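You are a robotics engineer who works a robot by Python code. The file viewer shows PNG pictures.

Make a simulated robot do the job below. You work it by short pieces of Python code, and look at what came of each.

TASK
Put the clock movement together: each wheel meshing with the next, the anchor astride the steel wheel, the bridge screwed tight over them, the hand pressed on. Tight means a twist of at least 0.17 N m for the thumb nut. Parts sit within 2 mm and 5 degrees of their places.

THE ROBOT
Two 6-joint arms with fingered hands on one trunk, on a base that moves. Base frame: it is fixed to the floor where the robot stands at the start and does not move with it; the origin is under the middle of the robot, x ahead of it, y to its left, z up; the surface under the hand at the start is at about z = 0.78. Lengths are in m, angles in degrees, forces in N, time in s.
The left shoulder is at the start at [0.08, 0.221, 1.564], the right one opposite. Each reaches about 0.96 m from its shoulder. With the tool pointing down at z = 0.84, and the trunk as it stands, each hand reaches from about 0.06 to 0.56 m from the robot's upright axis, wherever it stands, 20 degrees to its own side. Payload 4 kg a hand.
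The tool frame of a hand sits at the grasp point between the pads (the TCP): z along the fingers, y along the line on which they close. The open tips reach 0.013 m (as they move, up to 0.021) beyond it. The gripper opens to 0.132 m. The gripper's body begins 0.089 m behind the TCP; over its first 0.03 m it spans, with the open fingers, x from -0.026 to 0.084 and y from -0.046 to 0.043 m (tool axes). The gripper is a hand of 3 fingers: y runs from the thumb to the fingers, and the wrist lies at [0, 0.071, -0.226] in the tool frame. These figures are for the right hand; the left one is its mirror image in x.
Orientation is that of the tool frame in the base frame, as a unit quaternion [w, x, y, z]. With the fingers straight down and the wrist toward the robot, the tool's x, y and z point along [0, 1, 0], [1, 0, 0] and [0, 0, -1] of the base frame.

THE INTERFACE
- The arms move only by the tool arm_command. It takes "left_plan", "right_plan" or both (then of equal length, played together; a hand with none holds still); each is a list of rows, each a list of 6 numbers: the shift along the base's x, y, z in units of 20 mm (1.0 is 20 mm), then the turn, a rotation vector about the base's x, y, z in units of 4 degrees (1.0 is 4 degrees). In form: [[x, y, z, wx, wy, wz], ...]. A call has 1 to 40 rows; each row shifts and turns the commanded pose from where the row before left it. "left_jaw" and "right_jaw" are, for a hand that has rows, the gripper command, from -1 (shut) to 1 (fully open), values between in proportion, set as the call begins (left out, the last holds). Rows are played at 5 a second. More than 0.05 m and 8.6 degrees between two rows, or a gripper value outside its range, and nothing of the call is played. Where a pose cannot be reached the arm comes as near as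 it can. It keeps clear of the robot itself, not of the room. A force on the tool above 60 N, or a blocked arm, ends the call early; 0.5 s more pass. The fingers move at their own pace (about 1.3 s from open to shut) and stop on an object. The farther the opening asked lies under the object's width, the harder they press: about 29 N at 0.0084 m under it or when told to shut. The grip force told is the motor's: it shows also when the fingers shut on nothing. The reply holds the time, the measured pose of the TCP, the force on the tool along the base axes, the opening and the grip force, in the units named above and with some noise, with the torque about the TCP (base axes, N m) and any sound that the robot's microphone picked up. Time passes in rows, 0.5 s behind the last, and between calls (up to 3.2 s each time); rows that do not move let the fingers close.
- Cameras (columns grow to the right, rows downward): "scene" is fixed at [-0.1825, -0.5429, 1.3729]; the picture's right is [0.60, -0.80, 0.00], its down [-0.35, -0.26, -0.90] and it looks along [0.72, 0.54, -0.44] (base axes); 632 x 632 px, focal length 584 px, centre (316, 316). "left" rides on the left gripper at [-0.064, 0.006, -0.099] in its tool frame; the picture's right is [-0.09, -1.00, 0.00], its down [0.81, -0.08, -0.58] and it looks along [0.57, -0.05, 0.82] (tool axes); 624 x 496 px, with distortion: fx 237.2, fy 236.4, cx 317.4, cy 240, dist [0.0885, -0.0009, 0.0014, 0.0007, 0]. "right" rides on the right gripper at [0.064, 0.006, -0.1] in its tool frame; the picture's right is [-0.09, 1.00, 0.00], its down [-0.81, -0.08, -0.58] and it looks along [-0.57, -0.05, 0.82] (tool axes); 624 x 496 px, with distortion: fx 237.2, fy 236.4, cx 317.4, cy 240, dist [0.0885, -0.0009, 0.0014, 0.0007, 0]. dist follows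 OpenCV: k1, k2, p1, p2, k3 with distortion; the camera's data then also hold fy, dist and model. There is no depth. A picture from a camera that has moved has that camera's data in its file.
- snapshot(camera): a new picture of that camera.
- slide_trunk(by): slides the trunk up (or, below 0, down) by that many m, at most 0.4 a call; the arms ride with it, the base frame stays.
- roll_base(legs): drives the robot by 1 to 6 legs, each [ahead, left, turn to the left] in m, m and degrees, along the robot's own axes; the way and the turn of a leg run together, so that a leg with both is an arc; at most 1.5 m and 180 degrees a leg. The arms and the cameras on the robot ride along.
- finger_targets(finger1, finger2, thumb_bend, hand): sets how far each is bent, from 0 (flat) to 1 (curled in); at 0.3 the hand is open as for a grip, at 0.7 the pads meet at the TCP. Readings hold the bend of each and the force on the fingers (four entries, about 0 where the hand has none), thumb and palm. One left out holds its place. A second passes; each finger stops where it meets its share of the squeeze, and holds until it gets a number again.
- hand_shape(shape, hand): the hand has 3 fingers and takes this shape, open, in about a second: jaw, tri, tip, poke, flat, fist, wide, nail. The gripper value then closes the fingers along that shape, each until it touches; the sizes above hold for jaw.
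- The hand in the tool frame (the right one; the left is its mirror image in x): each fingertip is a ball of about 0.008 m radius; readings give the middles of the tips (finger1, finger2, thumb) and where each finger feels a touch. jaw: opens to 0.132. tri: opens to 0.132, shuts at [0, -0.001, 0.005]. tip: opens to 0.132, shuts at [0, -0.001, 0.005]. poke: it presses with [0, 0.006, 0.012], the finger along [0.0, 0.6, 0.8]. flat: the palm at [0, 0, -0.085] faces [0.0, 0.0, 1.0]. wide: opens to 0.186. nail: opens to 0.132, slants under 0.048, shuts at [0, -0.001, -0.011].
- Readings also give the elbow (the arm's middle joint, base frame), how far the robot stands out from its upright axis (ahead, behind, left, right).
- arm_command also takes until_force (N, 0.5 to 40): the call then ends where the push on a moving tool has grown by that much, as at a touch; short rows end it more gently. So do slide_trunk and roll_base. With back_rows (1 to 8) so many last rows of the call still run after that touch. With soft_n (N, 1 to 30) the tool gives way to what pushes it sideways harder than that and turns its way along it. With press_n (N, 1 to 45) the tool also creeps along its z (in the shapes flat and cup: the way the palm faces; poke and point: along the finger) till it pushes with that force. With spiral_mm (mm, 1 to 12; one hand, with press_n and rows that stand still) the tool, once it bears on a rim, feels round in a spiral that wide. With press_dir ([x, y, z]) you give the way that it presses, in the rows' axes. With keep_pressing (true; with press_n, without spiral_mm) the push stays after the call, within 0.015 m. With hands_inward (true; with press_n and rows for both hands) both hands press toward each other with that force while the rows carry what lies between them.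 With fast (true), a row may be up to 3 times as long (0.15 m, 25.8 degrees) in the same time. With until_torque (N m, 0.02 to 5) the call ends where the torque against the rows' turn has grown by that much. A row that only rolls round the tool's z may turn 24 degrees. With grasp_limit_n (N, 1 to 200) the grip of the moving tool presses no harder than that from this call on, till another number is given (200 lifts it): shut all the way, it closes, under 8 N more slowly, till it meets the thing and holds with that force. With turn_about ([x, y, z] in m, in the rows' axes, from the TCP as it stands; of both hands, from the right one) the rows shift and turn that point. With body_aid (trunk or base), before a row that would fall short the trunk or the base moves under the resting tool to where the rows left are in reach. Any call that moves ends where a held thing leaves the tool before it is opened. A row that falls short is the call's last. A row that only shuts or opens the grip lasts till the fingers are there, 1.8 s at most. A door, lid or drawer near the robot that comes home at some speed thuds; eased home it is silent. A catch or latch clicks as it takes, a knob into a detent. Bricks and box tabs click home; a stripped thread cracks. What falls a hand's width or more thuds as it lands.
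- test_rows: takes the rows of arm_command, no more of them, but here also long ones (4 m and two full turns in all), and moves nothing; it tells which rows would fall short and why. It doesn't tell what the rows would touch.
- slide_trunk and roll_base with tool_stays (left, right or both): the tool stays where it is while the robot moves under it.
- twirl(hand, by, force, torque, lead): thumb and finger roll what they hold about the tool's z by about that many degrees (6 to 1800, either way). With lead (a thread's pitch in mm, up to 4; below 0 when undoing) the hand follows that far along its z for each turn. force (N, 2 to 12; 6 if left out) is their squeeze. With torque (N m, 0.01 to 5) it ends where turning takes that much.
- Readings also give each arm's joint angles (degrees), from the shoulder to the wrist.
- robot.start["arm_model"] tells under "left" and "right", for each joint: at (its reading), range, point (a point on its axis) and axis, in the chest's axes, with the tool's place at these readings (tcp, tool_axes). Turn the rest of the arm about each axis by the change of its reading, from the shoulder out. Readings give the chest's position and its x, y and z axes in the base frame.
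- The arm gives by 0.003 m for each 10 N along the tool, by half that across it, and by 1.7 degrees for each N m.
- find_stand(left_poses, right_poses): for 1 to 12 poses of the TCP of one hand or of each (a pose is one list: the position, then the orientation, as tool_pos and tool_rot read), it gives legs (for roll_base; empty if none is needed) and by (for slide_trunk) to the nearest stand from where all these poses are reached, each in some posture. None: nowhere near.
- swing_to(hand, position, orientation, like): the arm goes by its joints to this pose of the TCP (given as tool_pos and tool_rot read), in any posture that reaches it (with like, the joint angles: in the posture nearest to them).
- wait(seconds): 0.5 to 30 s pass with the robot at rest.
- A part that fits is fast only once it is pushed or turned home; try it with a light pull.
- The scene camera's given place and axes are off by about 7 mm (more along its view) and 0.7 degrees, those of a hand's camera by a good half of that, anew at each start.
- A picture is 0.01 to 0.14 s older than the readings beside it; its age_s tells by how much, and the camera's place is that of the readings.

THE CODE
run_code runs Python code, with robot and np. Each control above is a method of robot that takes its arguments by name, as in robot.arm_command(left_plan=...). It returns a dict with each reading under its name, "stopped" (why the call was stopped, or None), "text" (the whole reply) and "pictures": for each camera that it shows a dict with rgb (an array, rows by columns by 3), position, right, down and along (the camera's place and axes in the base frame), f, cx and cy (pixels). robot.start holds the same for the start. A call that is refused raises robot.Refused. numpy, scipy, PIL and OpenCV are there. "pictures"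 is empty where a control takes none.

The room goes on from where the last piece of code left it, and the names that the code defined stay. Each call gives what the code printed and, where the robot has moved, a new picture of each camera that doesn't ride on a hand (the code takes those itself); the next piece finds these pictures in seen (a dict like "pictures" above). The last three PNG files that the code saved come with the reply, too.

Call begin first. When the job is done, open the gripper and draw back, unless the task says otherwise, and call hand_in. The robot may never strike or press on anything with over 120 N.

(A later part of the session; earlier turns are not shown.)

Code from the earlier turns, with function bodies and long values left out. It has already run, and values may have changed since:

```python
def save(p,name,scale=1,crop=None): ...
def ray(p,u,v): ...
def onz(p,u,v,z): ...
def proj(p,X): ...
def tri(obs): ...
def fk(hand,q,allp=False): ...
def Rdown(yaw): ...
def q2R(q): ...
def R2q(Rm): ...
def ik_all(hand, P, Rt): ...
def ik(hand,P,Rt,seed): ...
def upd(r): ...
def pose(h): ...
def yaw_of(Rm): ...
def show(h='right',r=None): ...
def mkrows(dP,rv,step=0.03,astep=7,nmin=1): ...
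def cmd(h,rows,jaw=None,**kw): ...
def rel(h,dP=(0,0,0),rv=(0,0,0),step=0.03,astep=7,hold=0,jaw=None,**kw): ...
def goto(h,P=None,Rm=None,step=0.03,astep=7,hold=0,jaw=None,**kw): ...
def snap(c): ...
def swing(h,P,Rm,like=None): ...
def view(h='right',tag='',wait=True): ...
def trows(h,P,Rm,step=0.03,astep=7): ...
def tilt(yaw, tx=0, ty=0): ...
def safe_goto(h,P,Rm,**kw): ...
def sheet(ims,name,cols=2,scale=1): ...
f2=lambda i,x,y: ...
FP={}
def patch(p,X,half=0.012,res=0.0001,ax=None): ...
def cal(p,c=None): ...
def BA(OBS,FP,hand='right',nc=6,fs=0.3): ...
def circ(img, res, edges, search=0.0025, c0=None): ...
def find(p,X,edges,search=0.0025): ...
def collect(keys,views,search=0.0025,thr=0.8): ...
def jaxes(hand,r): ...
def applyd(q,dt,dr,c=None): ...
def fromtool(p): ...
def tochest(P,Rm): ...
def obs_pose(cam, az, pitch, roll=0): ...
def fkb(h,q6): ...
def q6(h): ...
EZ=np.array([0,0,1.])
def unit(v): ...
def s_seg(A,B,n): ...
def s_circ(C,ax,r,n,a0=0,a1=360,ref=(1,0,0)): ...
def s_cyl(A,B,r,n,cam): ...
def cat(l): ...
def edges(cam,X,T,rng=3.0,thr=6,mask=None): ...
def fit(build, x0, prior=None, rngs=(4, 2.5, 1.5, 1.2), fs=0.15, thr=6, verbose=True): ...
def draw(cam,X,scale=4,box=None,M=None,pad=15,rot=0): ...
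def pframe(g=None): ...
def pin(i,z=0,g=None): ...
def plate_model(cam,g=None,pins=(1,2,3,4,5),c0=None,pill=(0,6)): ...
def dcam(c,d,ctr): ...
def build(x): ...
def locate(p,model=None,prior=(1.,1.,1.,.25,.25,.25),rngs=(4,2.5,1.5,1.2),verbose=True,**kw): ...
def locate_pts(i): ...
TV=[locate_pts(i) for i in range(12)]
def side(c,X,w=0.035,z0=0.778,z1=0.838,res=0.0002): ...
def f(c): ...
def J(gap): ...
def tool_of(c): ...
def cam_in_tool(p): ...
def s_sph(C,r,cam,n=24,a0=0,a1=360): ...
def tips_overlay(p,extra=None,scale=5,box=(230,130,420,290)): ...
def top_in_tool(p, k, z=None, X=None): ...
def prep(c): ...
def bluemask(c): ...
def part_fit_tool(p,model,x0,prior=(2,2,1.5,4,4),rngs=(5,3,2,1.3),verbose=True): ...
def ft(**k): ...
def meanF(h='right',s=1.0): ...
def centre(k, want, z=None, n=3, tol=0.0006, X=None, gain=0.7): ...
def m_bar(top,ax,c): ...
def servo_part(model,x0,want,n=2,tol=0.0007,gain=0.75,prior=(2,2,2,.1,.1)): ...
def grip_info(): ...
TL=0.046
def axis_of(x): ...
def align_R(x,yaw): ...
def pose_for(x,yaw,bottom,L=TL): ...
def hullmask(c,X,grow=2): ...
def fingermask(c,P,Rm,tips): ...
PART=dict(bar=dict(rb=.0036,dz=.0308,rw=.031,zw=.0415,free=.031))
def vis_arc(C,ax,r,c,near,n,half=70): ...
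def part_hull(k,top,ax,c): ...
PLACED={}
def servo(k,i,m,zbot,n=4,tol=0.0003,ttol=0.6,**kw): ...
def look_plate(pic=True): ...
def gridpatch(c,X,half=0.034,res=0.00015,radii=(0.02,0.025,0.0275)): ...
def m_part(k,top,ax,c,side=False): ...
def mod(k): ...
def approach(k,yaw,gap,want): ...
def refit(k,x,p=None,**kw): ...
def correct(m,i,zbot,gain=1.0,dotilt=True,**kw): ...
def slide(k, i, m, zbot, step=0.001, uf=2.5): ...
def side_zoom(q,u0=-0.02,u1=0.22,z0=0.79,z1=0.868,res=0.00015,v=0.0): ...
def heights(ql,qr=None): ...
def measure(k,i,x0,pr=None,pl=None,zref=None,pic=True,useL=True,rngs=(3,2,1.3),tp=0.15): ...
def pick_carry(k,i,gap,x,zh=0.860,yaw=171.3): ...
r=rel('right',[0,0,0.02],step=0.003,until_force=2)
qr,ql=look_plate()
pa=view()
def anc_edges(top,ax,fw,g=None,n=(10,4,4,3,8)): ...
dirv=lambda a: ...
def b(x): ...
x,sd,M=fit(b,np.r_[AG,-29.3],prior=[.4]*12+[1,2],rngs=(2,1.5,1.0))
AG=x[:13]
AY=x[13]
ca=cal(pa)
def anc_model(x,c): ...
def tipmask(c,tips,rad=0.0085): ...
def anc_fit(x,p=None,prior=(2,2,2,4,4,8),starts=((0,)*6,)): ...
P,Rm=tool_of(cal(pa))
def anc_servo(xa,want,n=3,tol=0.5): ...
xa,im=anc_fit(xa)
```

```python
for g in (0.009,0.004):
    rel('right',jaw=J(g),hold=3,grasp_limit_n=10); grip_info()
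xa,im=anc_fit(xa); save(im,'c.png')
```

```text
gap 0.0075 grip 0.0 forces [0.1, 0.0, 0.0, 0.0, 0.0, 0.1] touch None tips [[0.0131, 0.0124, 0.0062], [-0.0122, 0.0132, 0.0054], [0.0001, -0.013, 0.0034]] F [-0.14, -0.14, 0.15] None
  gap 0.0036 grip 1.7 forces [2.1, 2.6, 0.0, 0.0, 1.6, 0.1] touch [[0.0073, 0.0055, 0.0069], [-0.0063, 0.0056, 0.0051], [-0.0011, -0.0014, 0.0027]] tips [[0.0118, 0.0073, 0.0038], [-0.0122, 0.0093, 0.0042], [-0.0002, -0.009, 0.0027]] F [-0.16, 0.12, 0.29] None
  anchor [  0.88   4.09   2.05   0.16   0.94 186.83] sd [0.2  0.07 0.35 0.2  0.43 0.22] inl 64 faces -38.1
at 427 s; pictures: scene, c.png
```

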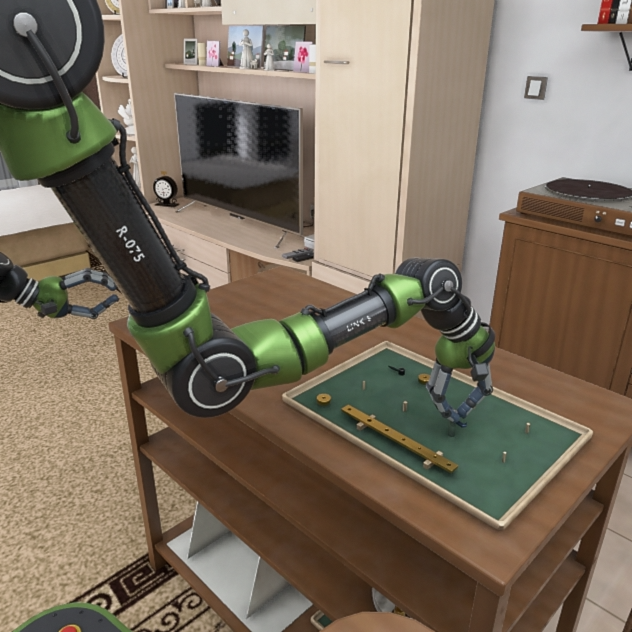

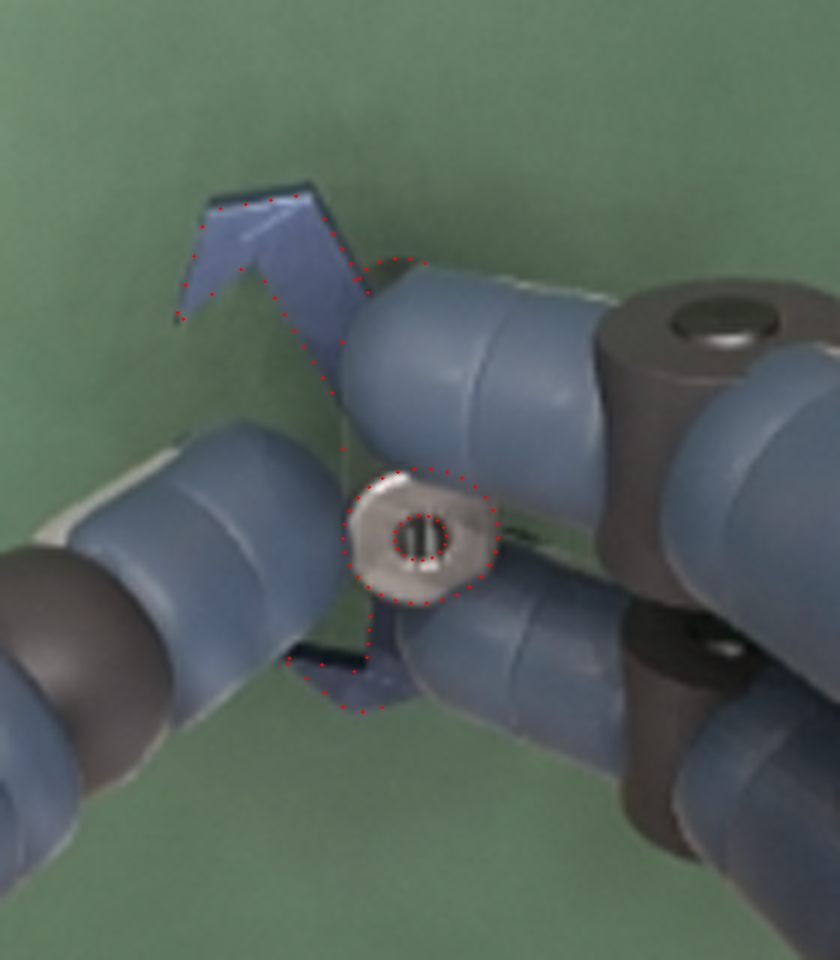

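```python
def turn_on_axis(xa,deg,astep=3,**kw):
    P,Rm=pose('right'); piv=(Rm@np.array([xa[0],xa[1],0])*1e-3).tolist()
    r=rel('right',rv=[0,0,deg],astep=astep,turn_about=piv,**kw); 
    if r['stopped']: print(r['stopped'])
    return r
def stroke(xa,deg):
    turn_on_axis(xa,deg/2); print(meanF(s=.5)); turn_on_axis(xa,deg/2); grip_info(); xa,im=anc_fit(xa); show()
    rel('right',jaw=J(0.009),hold=1); rel('right',jaw=J(0.024),hold=1)
    xa,im=anc_fit(xa,starts=((0,)*6,(0,0,0,0,0,9),(0,0,0,0,0,-9)))
    rel('right',[0,0,0.008],step=0.003); xa[2]+=8
    turn_on_axis(xa,-deg,astep=6); xa[5]+=deg
    xa,im=anc_fit(xa); return xa,im
xa,im=stroke(xa,-60); save(im,'c.png')
```

```text
[ 0.29 -0.15  0.01]
  gap 0.0014 grip 0.6 forces [1.0, 1.5, 0.0, 0.0, 0.6, 0.1] touch [[0.0048, 0.0069, 0.0049], [-0.0061, 0.0062, 0.0082], [-0.0007, -0.0015, 0.0036]] tips [[0.0116, 0.0084, 0.0046], [-0.0122, 0.0093, 0.0042], [-0.0003, -0.0097, 0.0042]] F None None
  anchor [  1.06   3.75   1.43  -0.67  -2.36 189.33] sd [0.11 0.06 0.22 0.22 0.21 0.17] inl 69 faces -95.7
right t 433.0 pos [ 0.5731 -0.2694  0.8318] yaw 74.9 z [-0.006 -0.003 -1.   ] F [-0.8, 0.0, 0.3] M [0.03, 0.01, -0.02] gap 0.0014 grip 0.7 q [17.5, 24.7, 0.0, 72.2, -41.1, -93.4, -96.4] stop: None
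  anchor [  1.27   6.15   1.71   0.4   -0.16 180.63] sd [0.1  0.04 0.2  0.18 0.13 0.15] inl 92 faces -104.4
  anchor [  2.11   4.96   9.59   0.58   0.07 121.43] sd [0.12 0.05 0.24 0.15 0.19 0.19] inl 86 faces -104.0
at 440 s; pictures: scene, c.png
```

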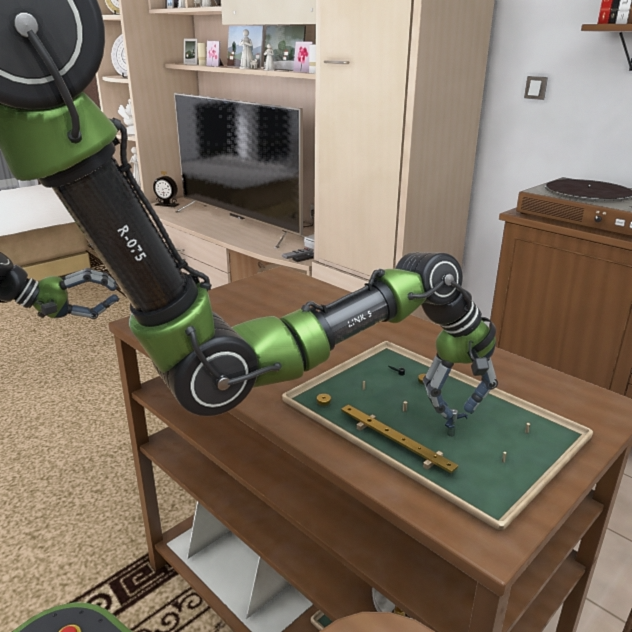

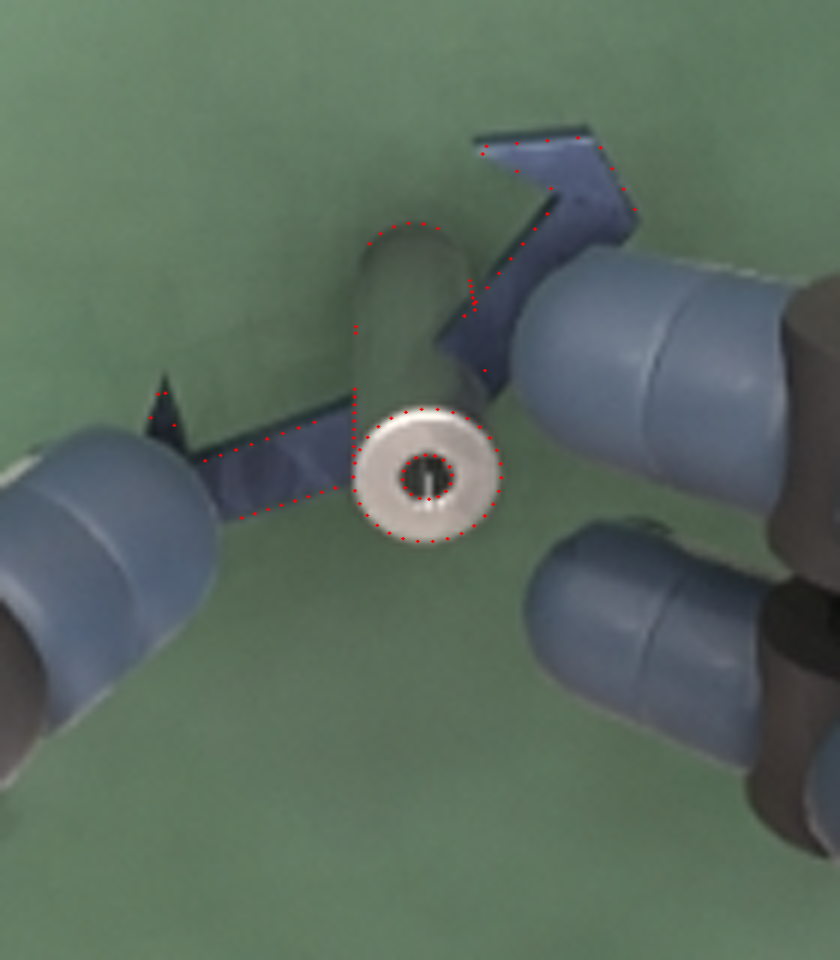

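```python
ST3=((0,)*6,(0,0,0,0,0,9),(0,0,0,0,0,-9))
def anc_grip(xa):
    xa=anc_servo(xa,[1.2,4.2,1.3],n=4)
    for g in (0.009,0.004): rel('right',jaw=J(g),hold=3,grasp_limit_n=10)
    grip_info(); return anc_fit(xa,starts=ST3)
xa,im0=anc_grip(xa)
P,Rm=pose('right'); faces=(yaw_of(Rm)+xa[5]+180)%360-180
xa,im=stroke(xa,-152-faces); sheet([im0,im],'c.png',2,0.8)
```

```text
anchor [  1.54   4.65   2.01   1.39   0.84 121.57] sd [0.15 0.05 0.26 0.15 0.1  0.22] inl 99 faces -103.9
  anchor [  1.64   5.94   1.8    1.8    2.97 121.58] sd [0.14 0.04 0.26 0.13 0.11 0.21] inl 90 faces -103.9
  anchor [  2.33   4.31   1.31   2.62   2.25 121.24] sd [0.16 0.07 0.3  0.17 0.16 0.22] inl 94 faces -104.2
  anchor [  2.26   4.52   1.98   4.19   3.03 121.75] sd [0.18 0.04 0.31 0.16 0.13 0.28] inl 83 faces -103.7
  gap 0.0168 grip 10.1 forces [5.0, 1.1, 0.0, 0.1, 8.7, 0.0] touch [[0.007, 0.0091, 0.0071], [-0.005, 0.0081, 0.003], [-0.0036, -0.019, 0.0133]] tips [[0.0128, 0.0131, 0.0042], [-0.0128, 0.0096, 0.0033], [0.0009, -0.0179, 0.0035]] F [2.96, -2.43, 2.55] None
  anchor [  3.71   4.04   0.16   3.92  -1.55 100.84] sd [0.22 0.06 0.45 0.18 0.17 0.43] inl 27 faces -124.6
[ 1.59 -1.5   2.74]
  gap 0.0127 grip 10.3 forces [2.2, 1.7, 0.0, 0.1, 2.2, 0.0] touch [[0.0059, 0.006, 0.0041], [-0.0048, 0.0041, 0.0036], [-0.0006, -0.0021, 0.0]] tips [[0.0118, 0.0079, 0.0027], [-0.0118, 0.008, 0.0026], [0.0002, -0.0094, 0.0012]] F None None
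  anchor [ -0.39   4.11   4.09   1.4   -1.5  101.52] sd [0.27 0.07 0.51 0.23 0.31 1.1 ] inl 21 faces -150.9
right t 451.7 pos [ 0.5747 -0.2686  0.832 ] yaw 107.6 z [ 0.002  0.002 -1.   ] F [0.1, 1.0, -1.0] M [-0.02, -0.01, 0.01] gap 0.0118 grip 10.0 q [18.9, 18.4, 0.0, 81.5, -33.1, -75.3, -125.1] stop: None
  anchor [  0.87   6.09   1.37   0.14  -0.65 100.35] sd [0.24 0.04 0.4  0.18 0.14 0.73] inl 61 faces -152.0
  anchor [ 0.03  5.77  8.51  0.52 -0.02 75.  ] sd [0.24 0.04 0.43 0.17 0.12 0.36] inl 70 faces -150.3
at 458 s; pictures: scene, c.png
```

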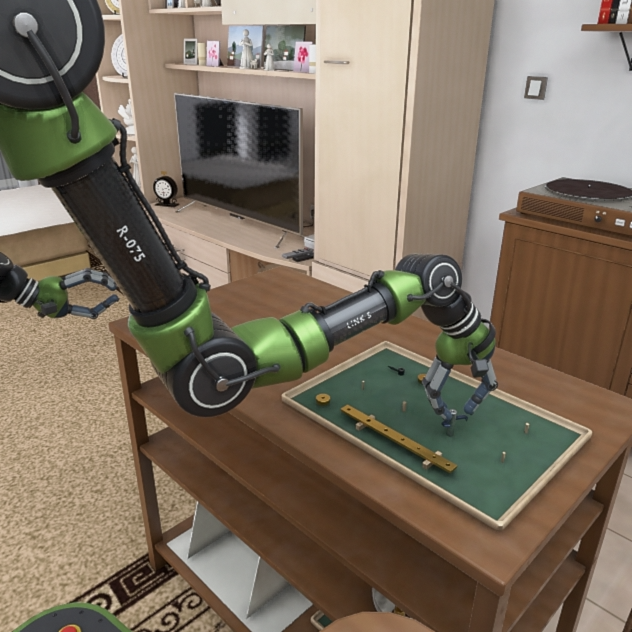

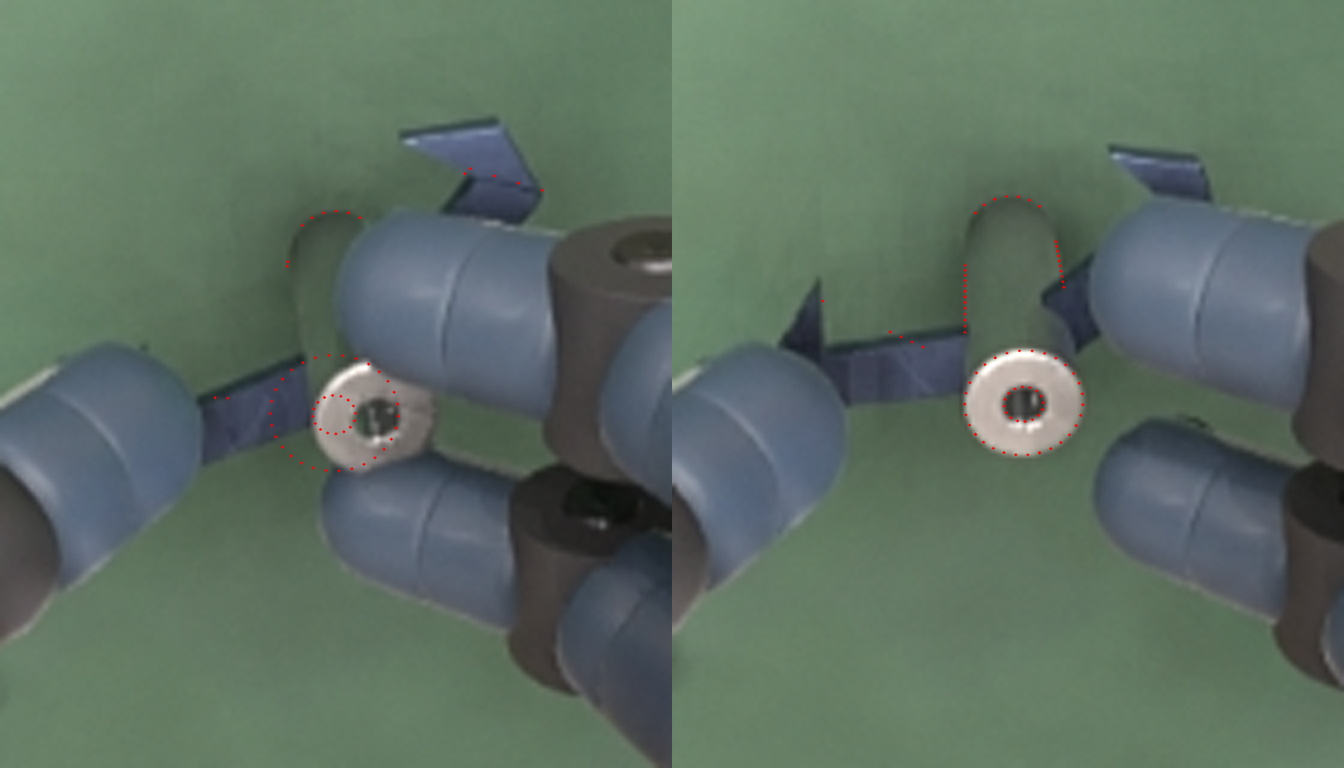

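```python
rel('right',[0,0,0.012],step=0.004); xa[2]+=12
p=view()
def anc_global(xa,p,rng=range(-60,61,10)):
    return anc_fit(np.r_[xa[:3],0,0,xa[5]],p,prior=(2,2,2,2,2,8),starts=[(0,0,0,0,0,a) for a in rng])
xa[5]=105; xa,im=anc_global(xa,p); save(im,'c.png')
P,Rm=tool_of(cal(p)); print(P+Rm@xa[:3]*1e-3, FP['anc'])
```

```text
anchor [  0.78   5.79  20.41   0.62   0.03 109.13] sd [0.18 0.07 0.37 0.16 0.14 0.23] inl 107 faces -116.2
[ 0.5716 -0.2634  0.8294] [ 0.5717 -0.2646  0.83  ]
at 459 s; pictures: scene, c.png
```

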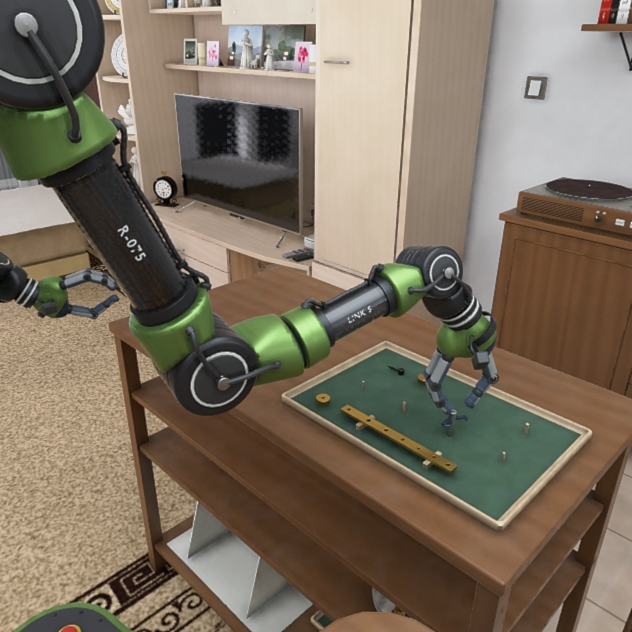

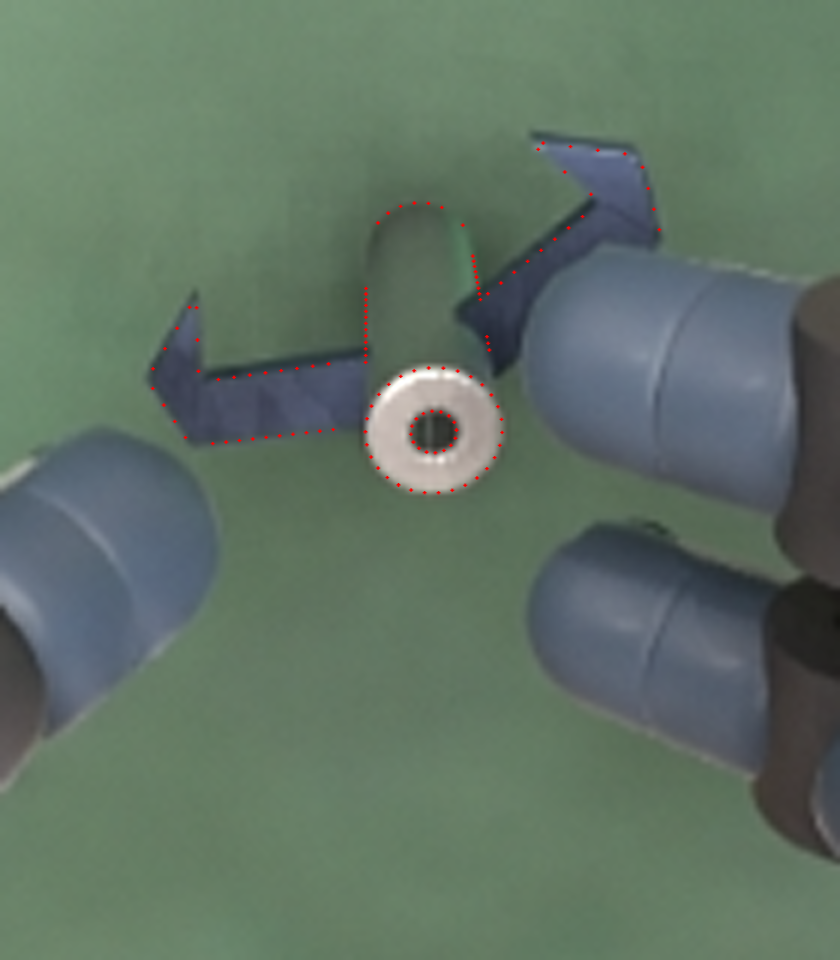

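```python
AC=P+Rm@xa[:3]*1e-3; AC[2]=0.83; FP['anc']=AC.copy()
rel('right',jaw=J(0.06),hold=2)
R135=Rdown(135); th=np.array([0.001,-0.0385,0.004])
def tcp_for(a,z,rad=0.0198): return AC*[1,1,0]+dirv(a)*rad+EZ*z-R135@th
goto('right',tcp_for(12,0.845),R135,step=0.01); r=goto('right',tcp_for(12,0.8165),step=0.004,until_force=2); print(r['stopped'])
p=view(); P,Rm=tool_of(cal(p)); xa=np.r_[Rm.T@(AC-P)*1e3,0,0,109]; xa,im0=anc_fit(xa,p); 
cur=pose('right')[0]; pts_=[tcp_for(a,0.8165) for a in np.linspace(12,-30,15)]
rows=[list(map(float,np.r_[(b-a)/0.02,0,0,0])) for a,b in zip(pts_[:-1],pts_[1:])]
r=cmd('right',rows,until_force=2); print(r['stopped'])
p=view(); P,Rm=tool_of(cal(p)); xa=np.r_[Rm.T@(AC-P)*1e3,0,0,82]; xa,im=anc_global(xa,p,range(-20,21,10)); save(draw(cam_in_tool(p),anc_model(xa,cam_in_tool(p))[0],5,(190,130,400,300)),'c.png')
```

```text
None
  anchor [ 18.05 -28.32  -7.88   0.41   0.17 109.14] sd [0.06 0.06 0.15 0.12 0.16 0.13] inl 98 faces -115.8
None
  anchor [  8.68 -20.63  -8.73   1.1    0.92  85.55] sd [0.09 0.06 0.16 0.14 0.11 0.16] inl 113 faces -139.4
at 468 s; pictures: scene, c.png
```

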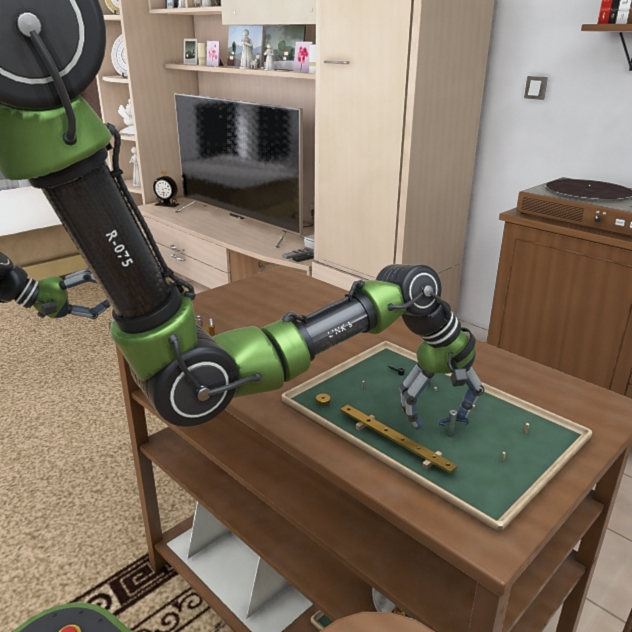

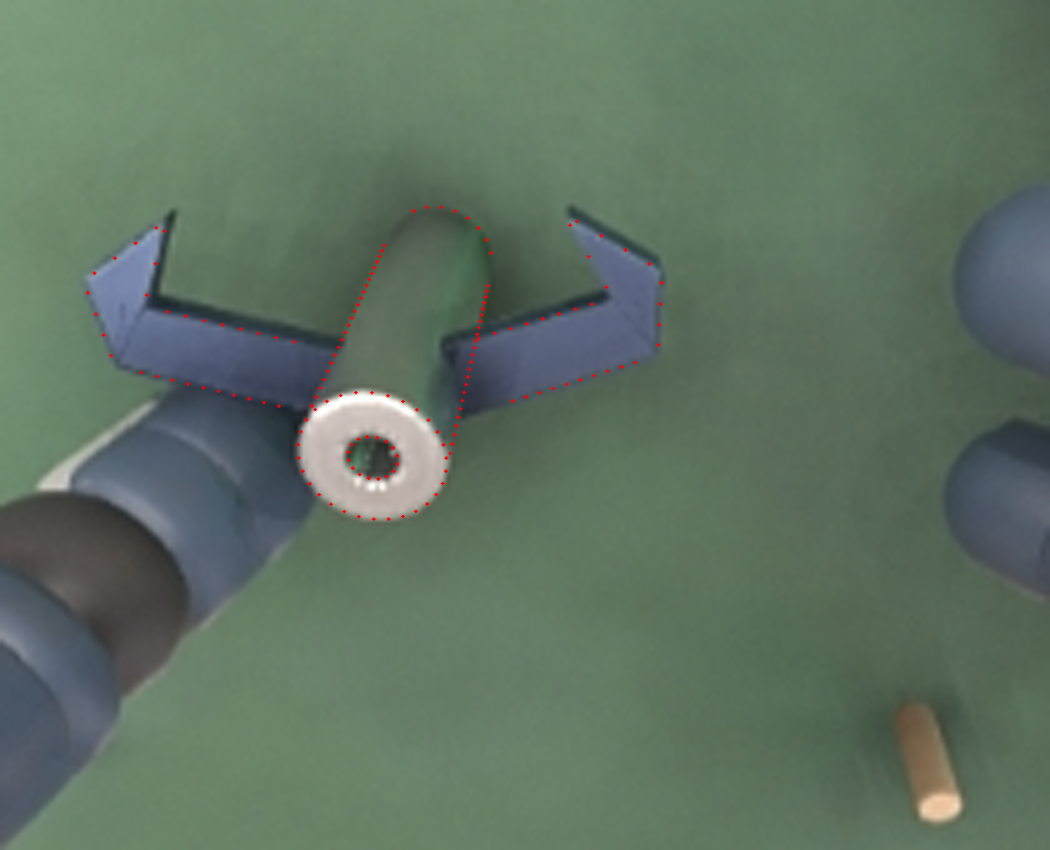

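```python
def crank(a0,a1,z=0.8165):
    pts_=[tcp_for(a,z) for a in np.linspace(a0,a1,max(2,int(abs(a1-a0)/2.5)+1))]
    return cmd('right',[list(map(float,np.r_[(b-a)/0.02,0,0,0])) for a,b in zip(pts_[:-1],pts_[1:])],until_force=2)
crank(-30,-44); crank(-44,-30)
rel('right',[0,0,0.03],step=0.006)
goto('right',AC+[0,0,0.014]-R135@np.array([0.0012,0.0042,0]),R135,jaw=J(0.024),step=0.008,hold=2)
p=view(); P,Rm=tool_of(cal(p)); xa=np.r_[Rm.T@(AC-P)*1e3,0,0,71]; xa,im=anc_global(xa,p,range(-20,21,10)); save(im,'c.png')
```

```text
anchor [ 2.66  2.76 13.52  0.59  0.22 71.26] sd [0.15 0.04 0.31 0.15 0.11 0.23] inl 102 faces -153.7
at 474 s; pictures: scene, c.png
```

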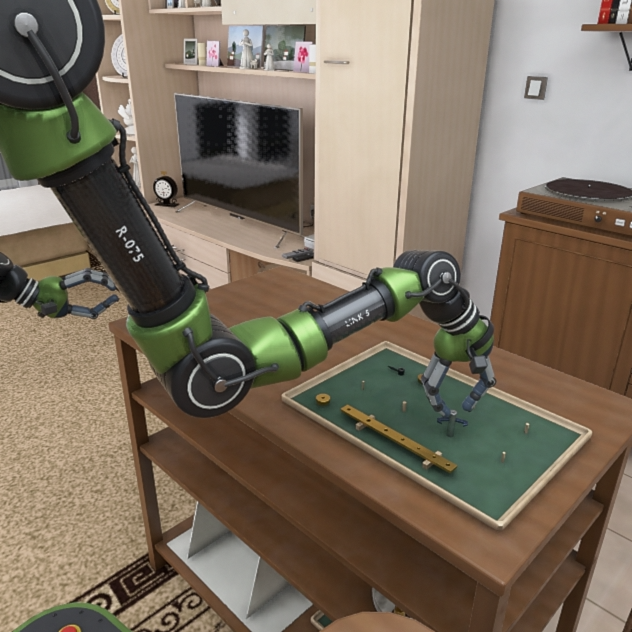

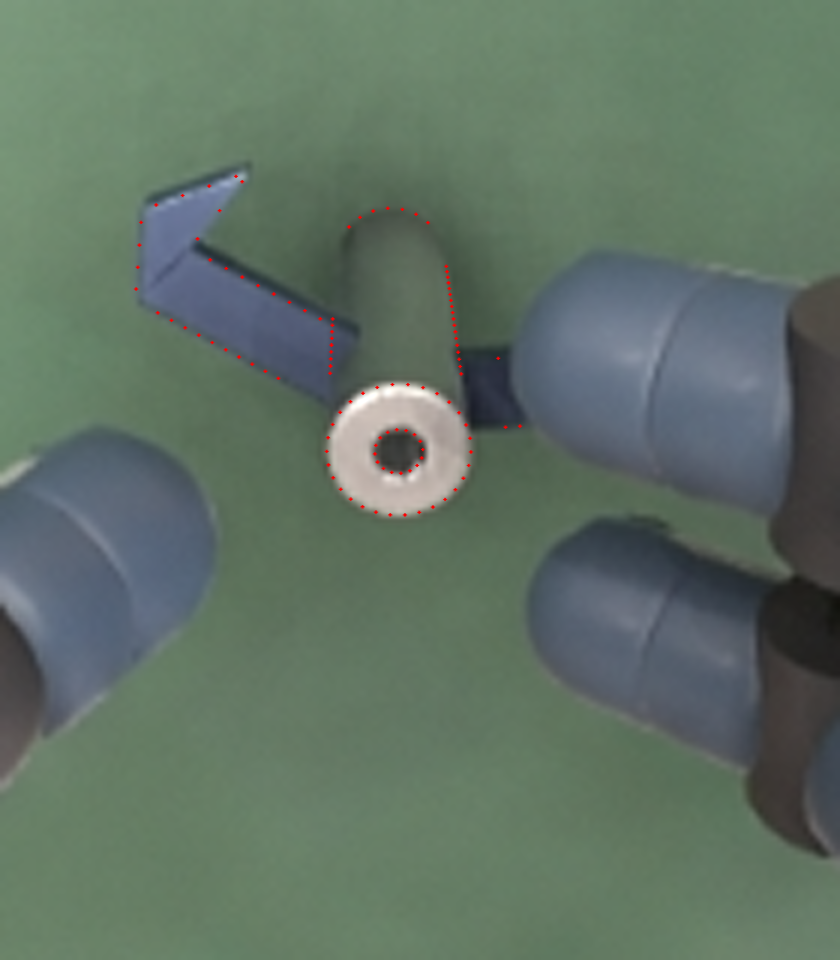

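```python
rel('right',jaw=J(0.014),hold=2)
xa=anc_servo(xa,[1.0,4.0,10],n=3,tol=0.6); xa=anc_servo(xa,[1.0,4.0,5],n=2,tol=0.6); xa=anc_servo(xa,[1.0,4.0,1.4],n=3,tol=0.5); grip_info()
xa,im0=anc_fit(xa)
if np.abs(xa[3:5]).max()<1.5:
    for g in (0.009,0.004): rel('right',jaw=J(g),hold=3,grasp_limit_n=10); grip_info()
xa,im=anc_fit(xa,starts=ST3); sheet([im0,im],'c.png',2,0.8)
```

```text
anchor [ 1.12  4.28 10.5   0.47  0.03 71.45] sd [0.19 0.06 0.4  0.15 0.12 0.3 ] inl 77 faces -153.5
  anchor [ 1.08  4.27  3.85  0.66  0.18 71.44] sd [0.2  0.08 0.35 0.25 0.16 0.26] inl 83 faces -153.5
  anchor [ 1.01  3.9   4.63  0.63  0.28 71.33] sd [0.2  0.07 0.35 0.18 0.22 0.28] inl 86 faces -153.6
  anchor [ 0.9   4.42  1.26  0.71 -0.07 71.67] sd [0.16 0.06 0.28 0.16 0.16 0.23] inl 81 faces -153.3
  gap 0.0136 grip 0.2 forces [0.0, 0.0, 0.0, 0.0, 0.1, 0.0] touch None tips [[0.0124, 0.0141, 0.0047], [-0.012, 0.0154, 0.0047], [0.0005, -0.0159, 0.0033]] F [0.22, 0.21, -0.06] None
  anchor [ 0.89  4.41  1.26  0.73  0.09 71.41] sd [0.15 0.05 0.27 0.16 0.13 0.22] inl 90 faces -153.6
  gap 0.0084 grip 0.2 forces [0.0, 0.1, 0.0, 0.0, 0.0, 0.0] touch None tips [[0.0115, 0.013, 0.0043], [-0.012, 0.0125, 0.0055], [-0.0003, -0.0135, 0.0047]] F [0.26, -0.12, -0.02] None
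  gap 0.0034 grip 3.4 forces [1.7, 3.1, 0.1, 0.0, 2.5, 0.1] touch [[0.0052, 0.0086, 0.0042], [-0.0062, 0.0066, 0.0049], [-0.0007, -0.0004, 0.0034]] tips [[0.0128, 0.0079, 0.0035], [-0.0117, 0.01, 0.005], [0.0004, -0.0079, 0.0031]] F [0.12, 0.33, -0.11] None
  anchor [ 0.71  5.07  2.39  0.22 -1.6  61.21] sd [0.15 0.05 0.28 0.2  0.19 0.33] inl 47 faces -163.8
at 484 s; pictures: scene, c.png
```

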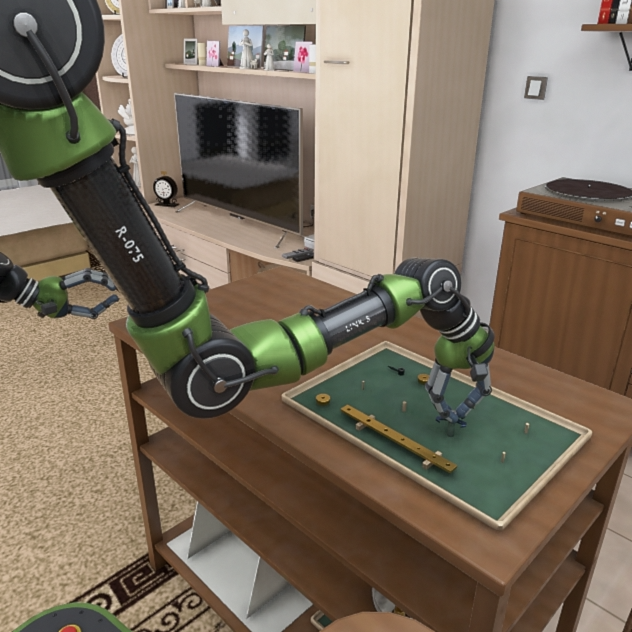

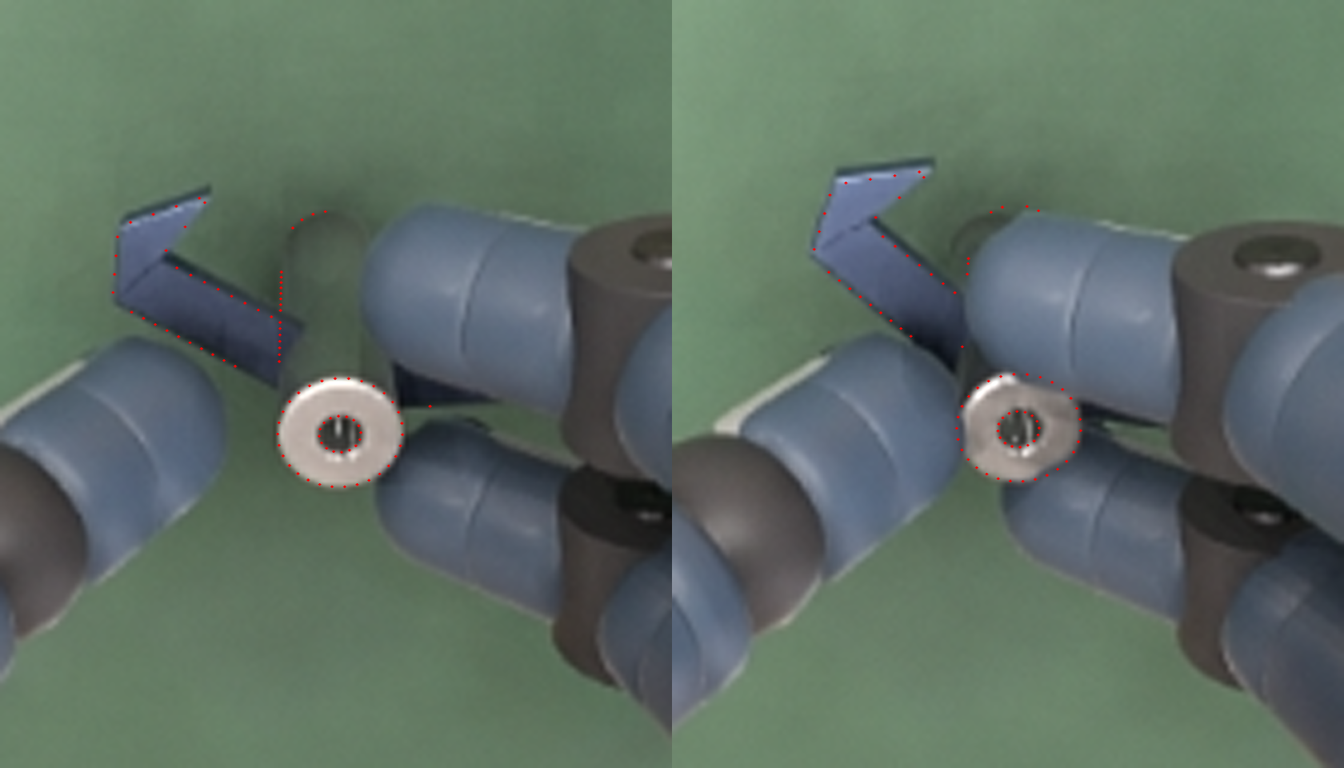

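```python
r=rel('right',[0,0,0.008],step=0.001,until_force=2); print(r['stopped'])
ims=[]
for i in range(3):
    F=meanF(s=3); grip_info(); xa,im=anc_fit(np.r_[xa[:3],0,2,xa[5]],starts=ST3+((0,0,0,0,3,0),(0,0,0,0,-3,0))); ims.append(im)
sheet(ims[::2],'c.png',2,0.8)
```

```text
None
  gap 0.0019 grip 0.7 forces [0.8, 0.9, 0.0, 0.0, 0.5, 0.0] touch [[0.0049, 0.0083, 0.0055], [-0.005, 0.0061, 0.0055], [-0.0009, -0.001, 0.0047]] tips [[0.0117, 0.0094, 0.0055], [-0.0117, 0.01, 0.005], [0.0002, -0.0103, 0.0035]] F [-0.15, 0.02, -0.38] None
  anchor [ 1.11  4.76  3.75  2.65 -0.05 51.77] sd [0.3  0.05 0.54 1.06 0.22 0.33] inl 59 faces -173.2
  gap 0.0019 grip 0.5 forces [0.8, 1.0, 0.0, 0.0, 0.5, 0.1] touch [[0.005, 0.0083, 0.0052], [-0.0051, 0.0062, 0.006], [-0.0011, -0.0006, 0.0054]] tips [[0.0117, 0.0094, 0.0055], [-0.0117, 0.01, 0.005], [0.0002, -0.0103, 0.0035]] F [-0.06, -0.04, -0.15] None
  anchor [ 1.06  4.73  3.82  2.08 -0.03 51.43] sd [0.19 0.06 0.37 0.25 0.17 0.27] inl 55 faces -173.5
  gap 0.0019 grip 0.1 forces [0.8, 0.8, 0.0, 0.0, 0.6, 0.0] touch [[0.0057, 0.0075, 0.0055], [-0.0052, 0.0059, 0.0062], [-0.001, -0.0011, 0.0054]] tips [[0.0117, 0.0094, 0.0055], [-0.0117, 0.01, 0.005], [0.0002, -0.0103, 0.0035]] F [0.05, -0.1, -0.46] None
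  anchor [ 1.06  4.75  3.78  1.94  0.   51.47] sd [0.19 0.06 0.39 0.25 0.17 0.26] inl 55 faces -173.5
at 497 s; pictures: scene, c.png
```

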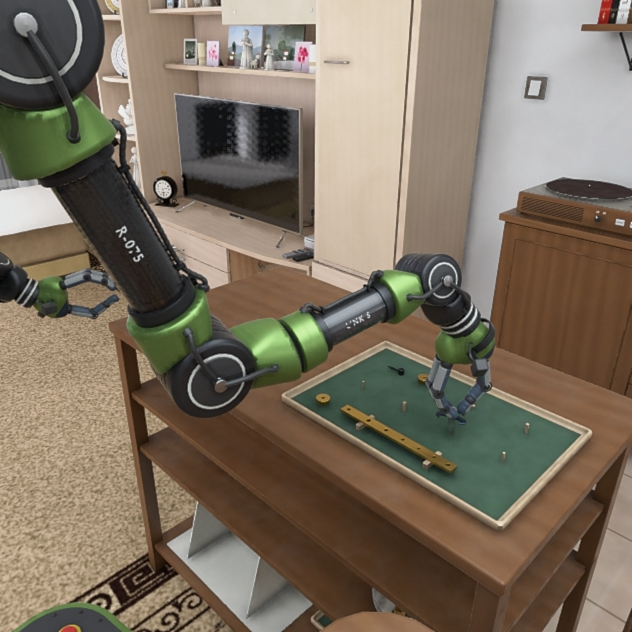

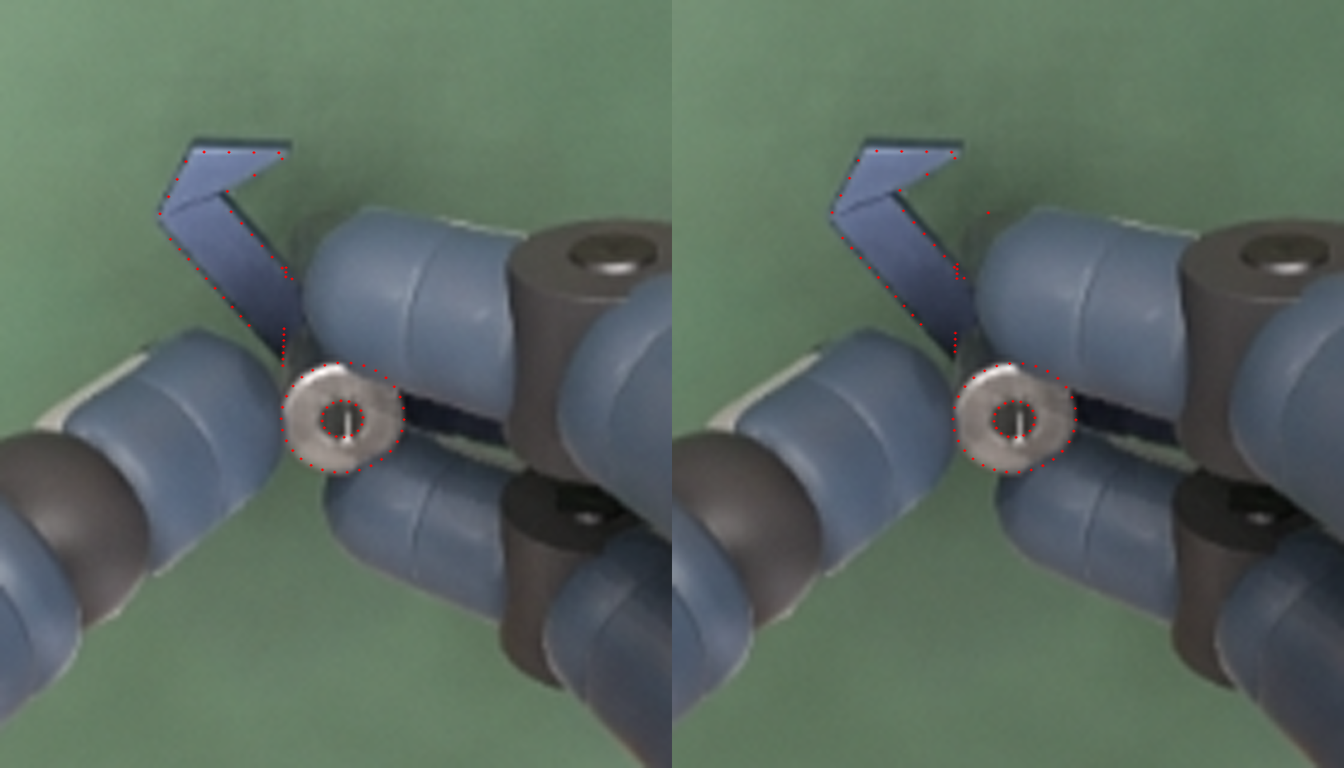

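```python
r=rel('right',[0,0,-0.006],step=0.001,until_force=2); print(r['stopped'])
rel('right',jaw=J(0.009),hold=1); rel('right',jaw=J(0.014),hold=2)
xa,im0=anc_global(np.r_[xa[:2],2,0,0,xa[5]],view(),range(-20,21,10))
d=xa[5]-65; turn_on_axis(xa,d); xa[5]-=d; xa,im=anc_fit(xa); save(im,'c.png')
```

```text
None
  anchor [-0.27  4.94  4.31  0.62  0.23 50.08] sd [0.12 0.05 0.24 0.18 0.17 0.24] inl 72 faces -174.9
  anchor [-0.04  5.15  3.75  0.63  0.16 65.43] sd [0.16 0.06 0.3  0.18 0.19 0.27] inl 81 faces -174.4
at 503 s; pictures: scene, c.png
```

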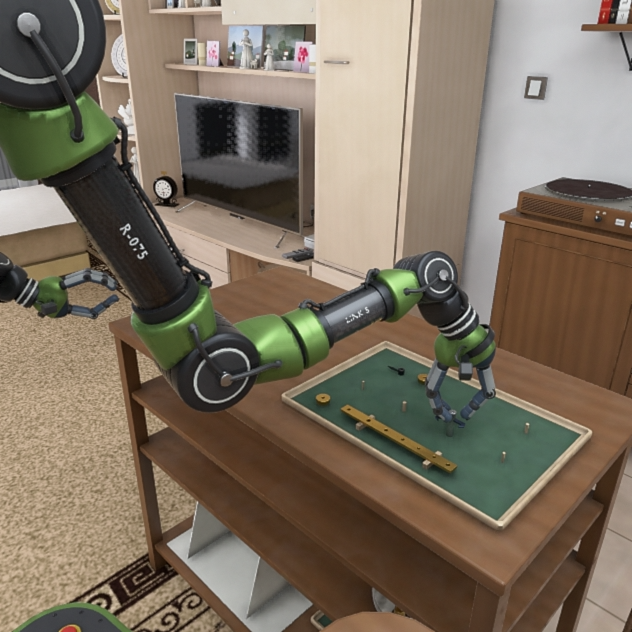

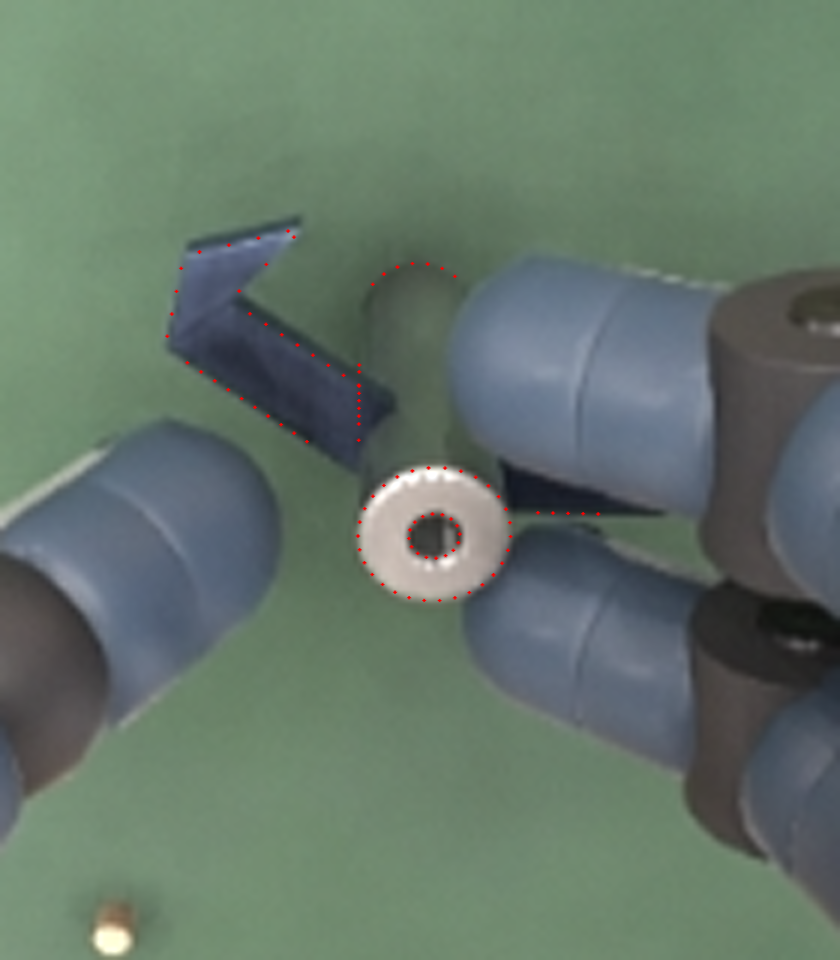

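```python
for z in (1.0,-1.2):
    xa=anc_servo(xa,[1.0,4.2,z],n=3,tol=0.5)
    if np.abs(xa[3:5]).max()>1.6: print('tilted'); break
grip_info(); xa,im0=anc_fit(xa)
if np.abs(xa[3:5]).max()<1.6:
    for g in (0.009,0.003): rel('right',jaw=J(g),hold=3,grasp_limit_n=10); grip_info()
    meanF(s=3); grip_info()
xa,im=anc_fit(xa,starts=ST3); sheet([im0,im],'c.png',2,0.8)
```

```text
anchor [ 0.72  4.52  1.42  0.46  0.21 65.44] sd [0.19 0.05 0.32 0.2  0.17 0.22] inl 79 faces -174.4
  anchor [ 0.73  3.96 -0.68  0.44  0.23 66.52] sd [0.14 0.05 0.24 0.16 0.26 0.29] inl 76 faces -173.3
  anchor [ 1.48  3.97 -1.17  0.46  0.11 66.79] sd [0.16 0.05 0.27 0.24 0.23 0.29] inl 83 faces -173.1
  gap 0.0128 grip 0.1 forces [0.0, 0.0, 0.0, 0.0, 0.1, 0.1] touch None tips [[0.0129, 0.0144, 0.0054], [-0.0121, 0.0152, 0.0051], [0.0002, -0.0159, 0.0046]] F [0.05, 0.04, 0.14] None
  anchor [ 1.43  3.99 -1.18  0.48  0.38 66.7 ] sd [0.14 0.06 0.24 0.18 0.2  0.21] inl 81 faces -173.2
  gap 0.0071 grip 0.0 forces [0.0, 0.0, 0.1, 0.1, 0.0, 0.1] touch None tips [[0.0118, 0.0122, 0.0048], [-0.0118, 0.0118, 0.0059], [-0.0001, -0.0131, 0.0034]] F [-0.26, -0.13, 0.38] None
  gap 0.0031 grip 4.3 forces [4.1, 4.2, 0.1, 0.0, 2.0, 0.1] touch [[0.0063, 0.0069, 0.0022], [-0.0059, 0.0081, 0.0023], [-0.0001, 0.0002, 0.0035]] tips [[0.012, 0.0055, 0.0041], [-0.0128, 0.0069, 0.0042], [0.0006, -0.0066, 0.0014]] F [0.16, 0.04, 0.05] None
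  gap 0.001 grip 1.0 forces [3.9, 3.9, 0.0, 0.0, 0.3, 0.0] touch [[0.0056, 0.0082, 0.003], [-0.006, 0.0086, 0.0038], None] tips [[0.0128, 0.0069, 0.0049], [-0.0111, 0.0078, 0.0052], [-0.0004, -0.0093, 0.0036]] F [0.71, -0.9, 0.96] None
  anchor [-0.31  3.39  3.42  7.77 -2.46 60.69] sd [0.44 0.06 0.83 0.97 1.25 0.98] inl 29 faces -179.2
at 514 s; pictures: scene, c.png
```

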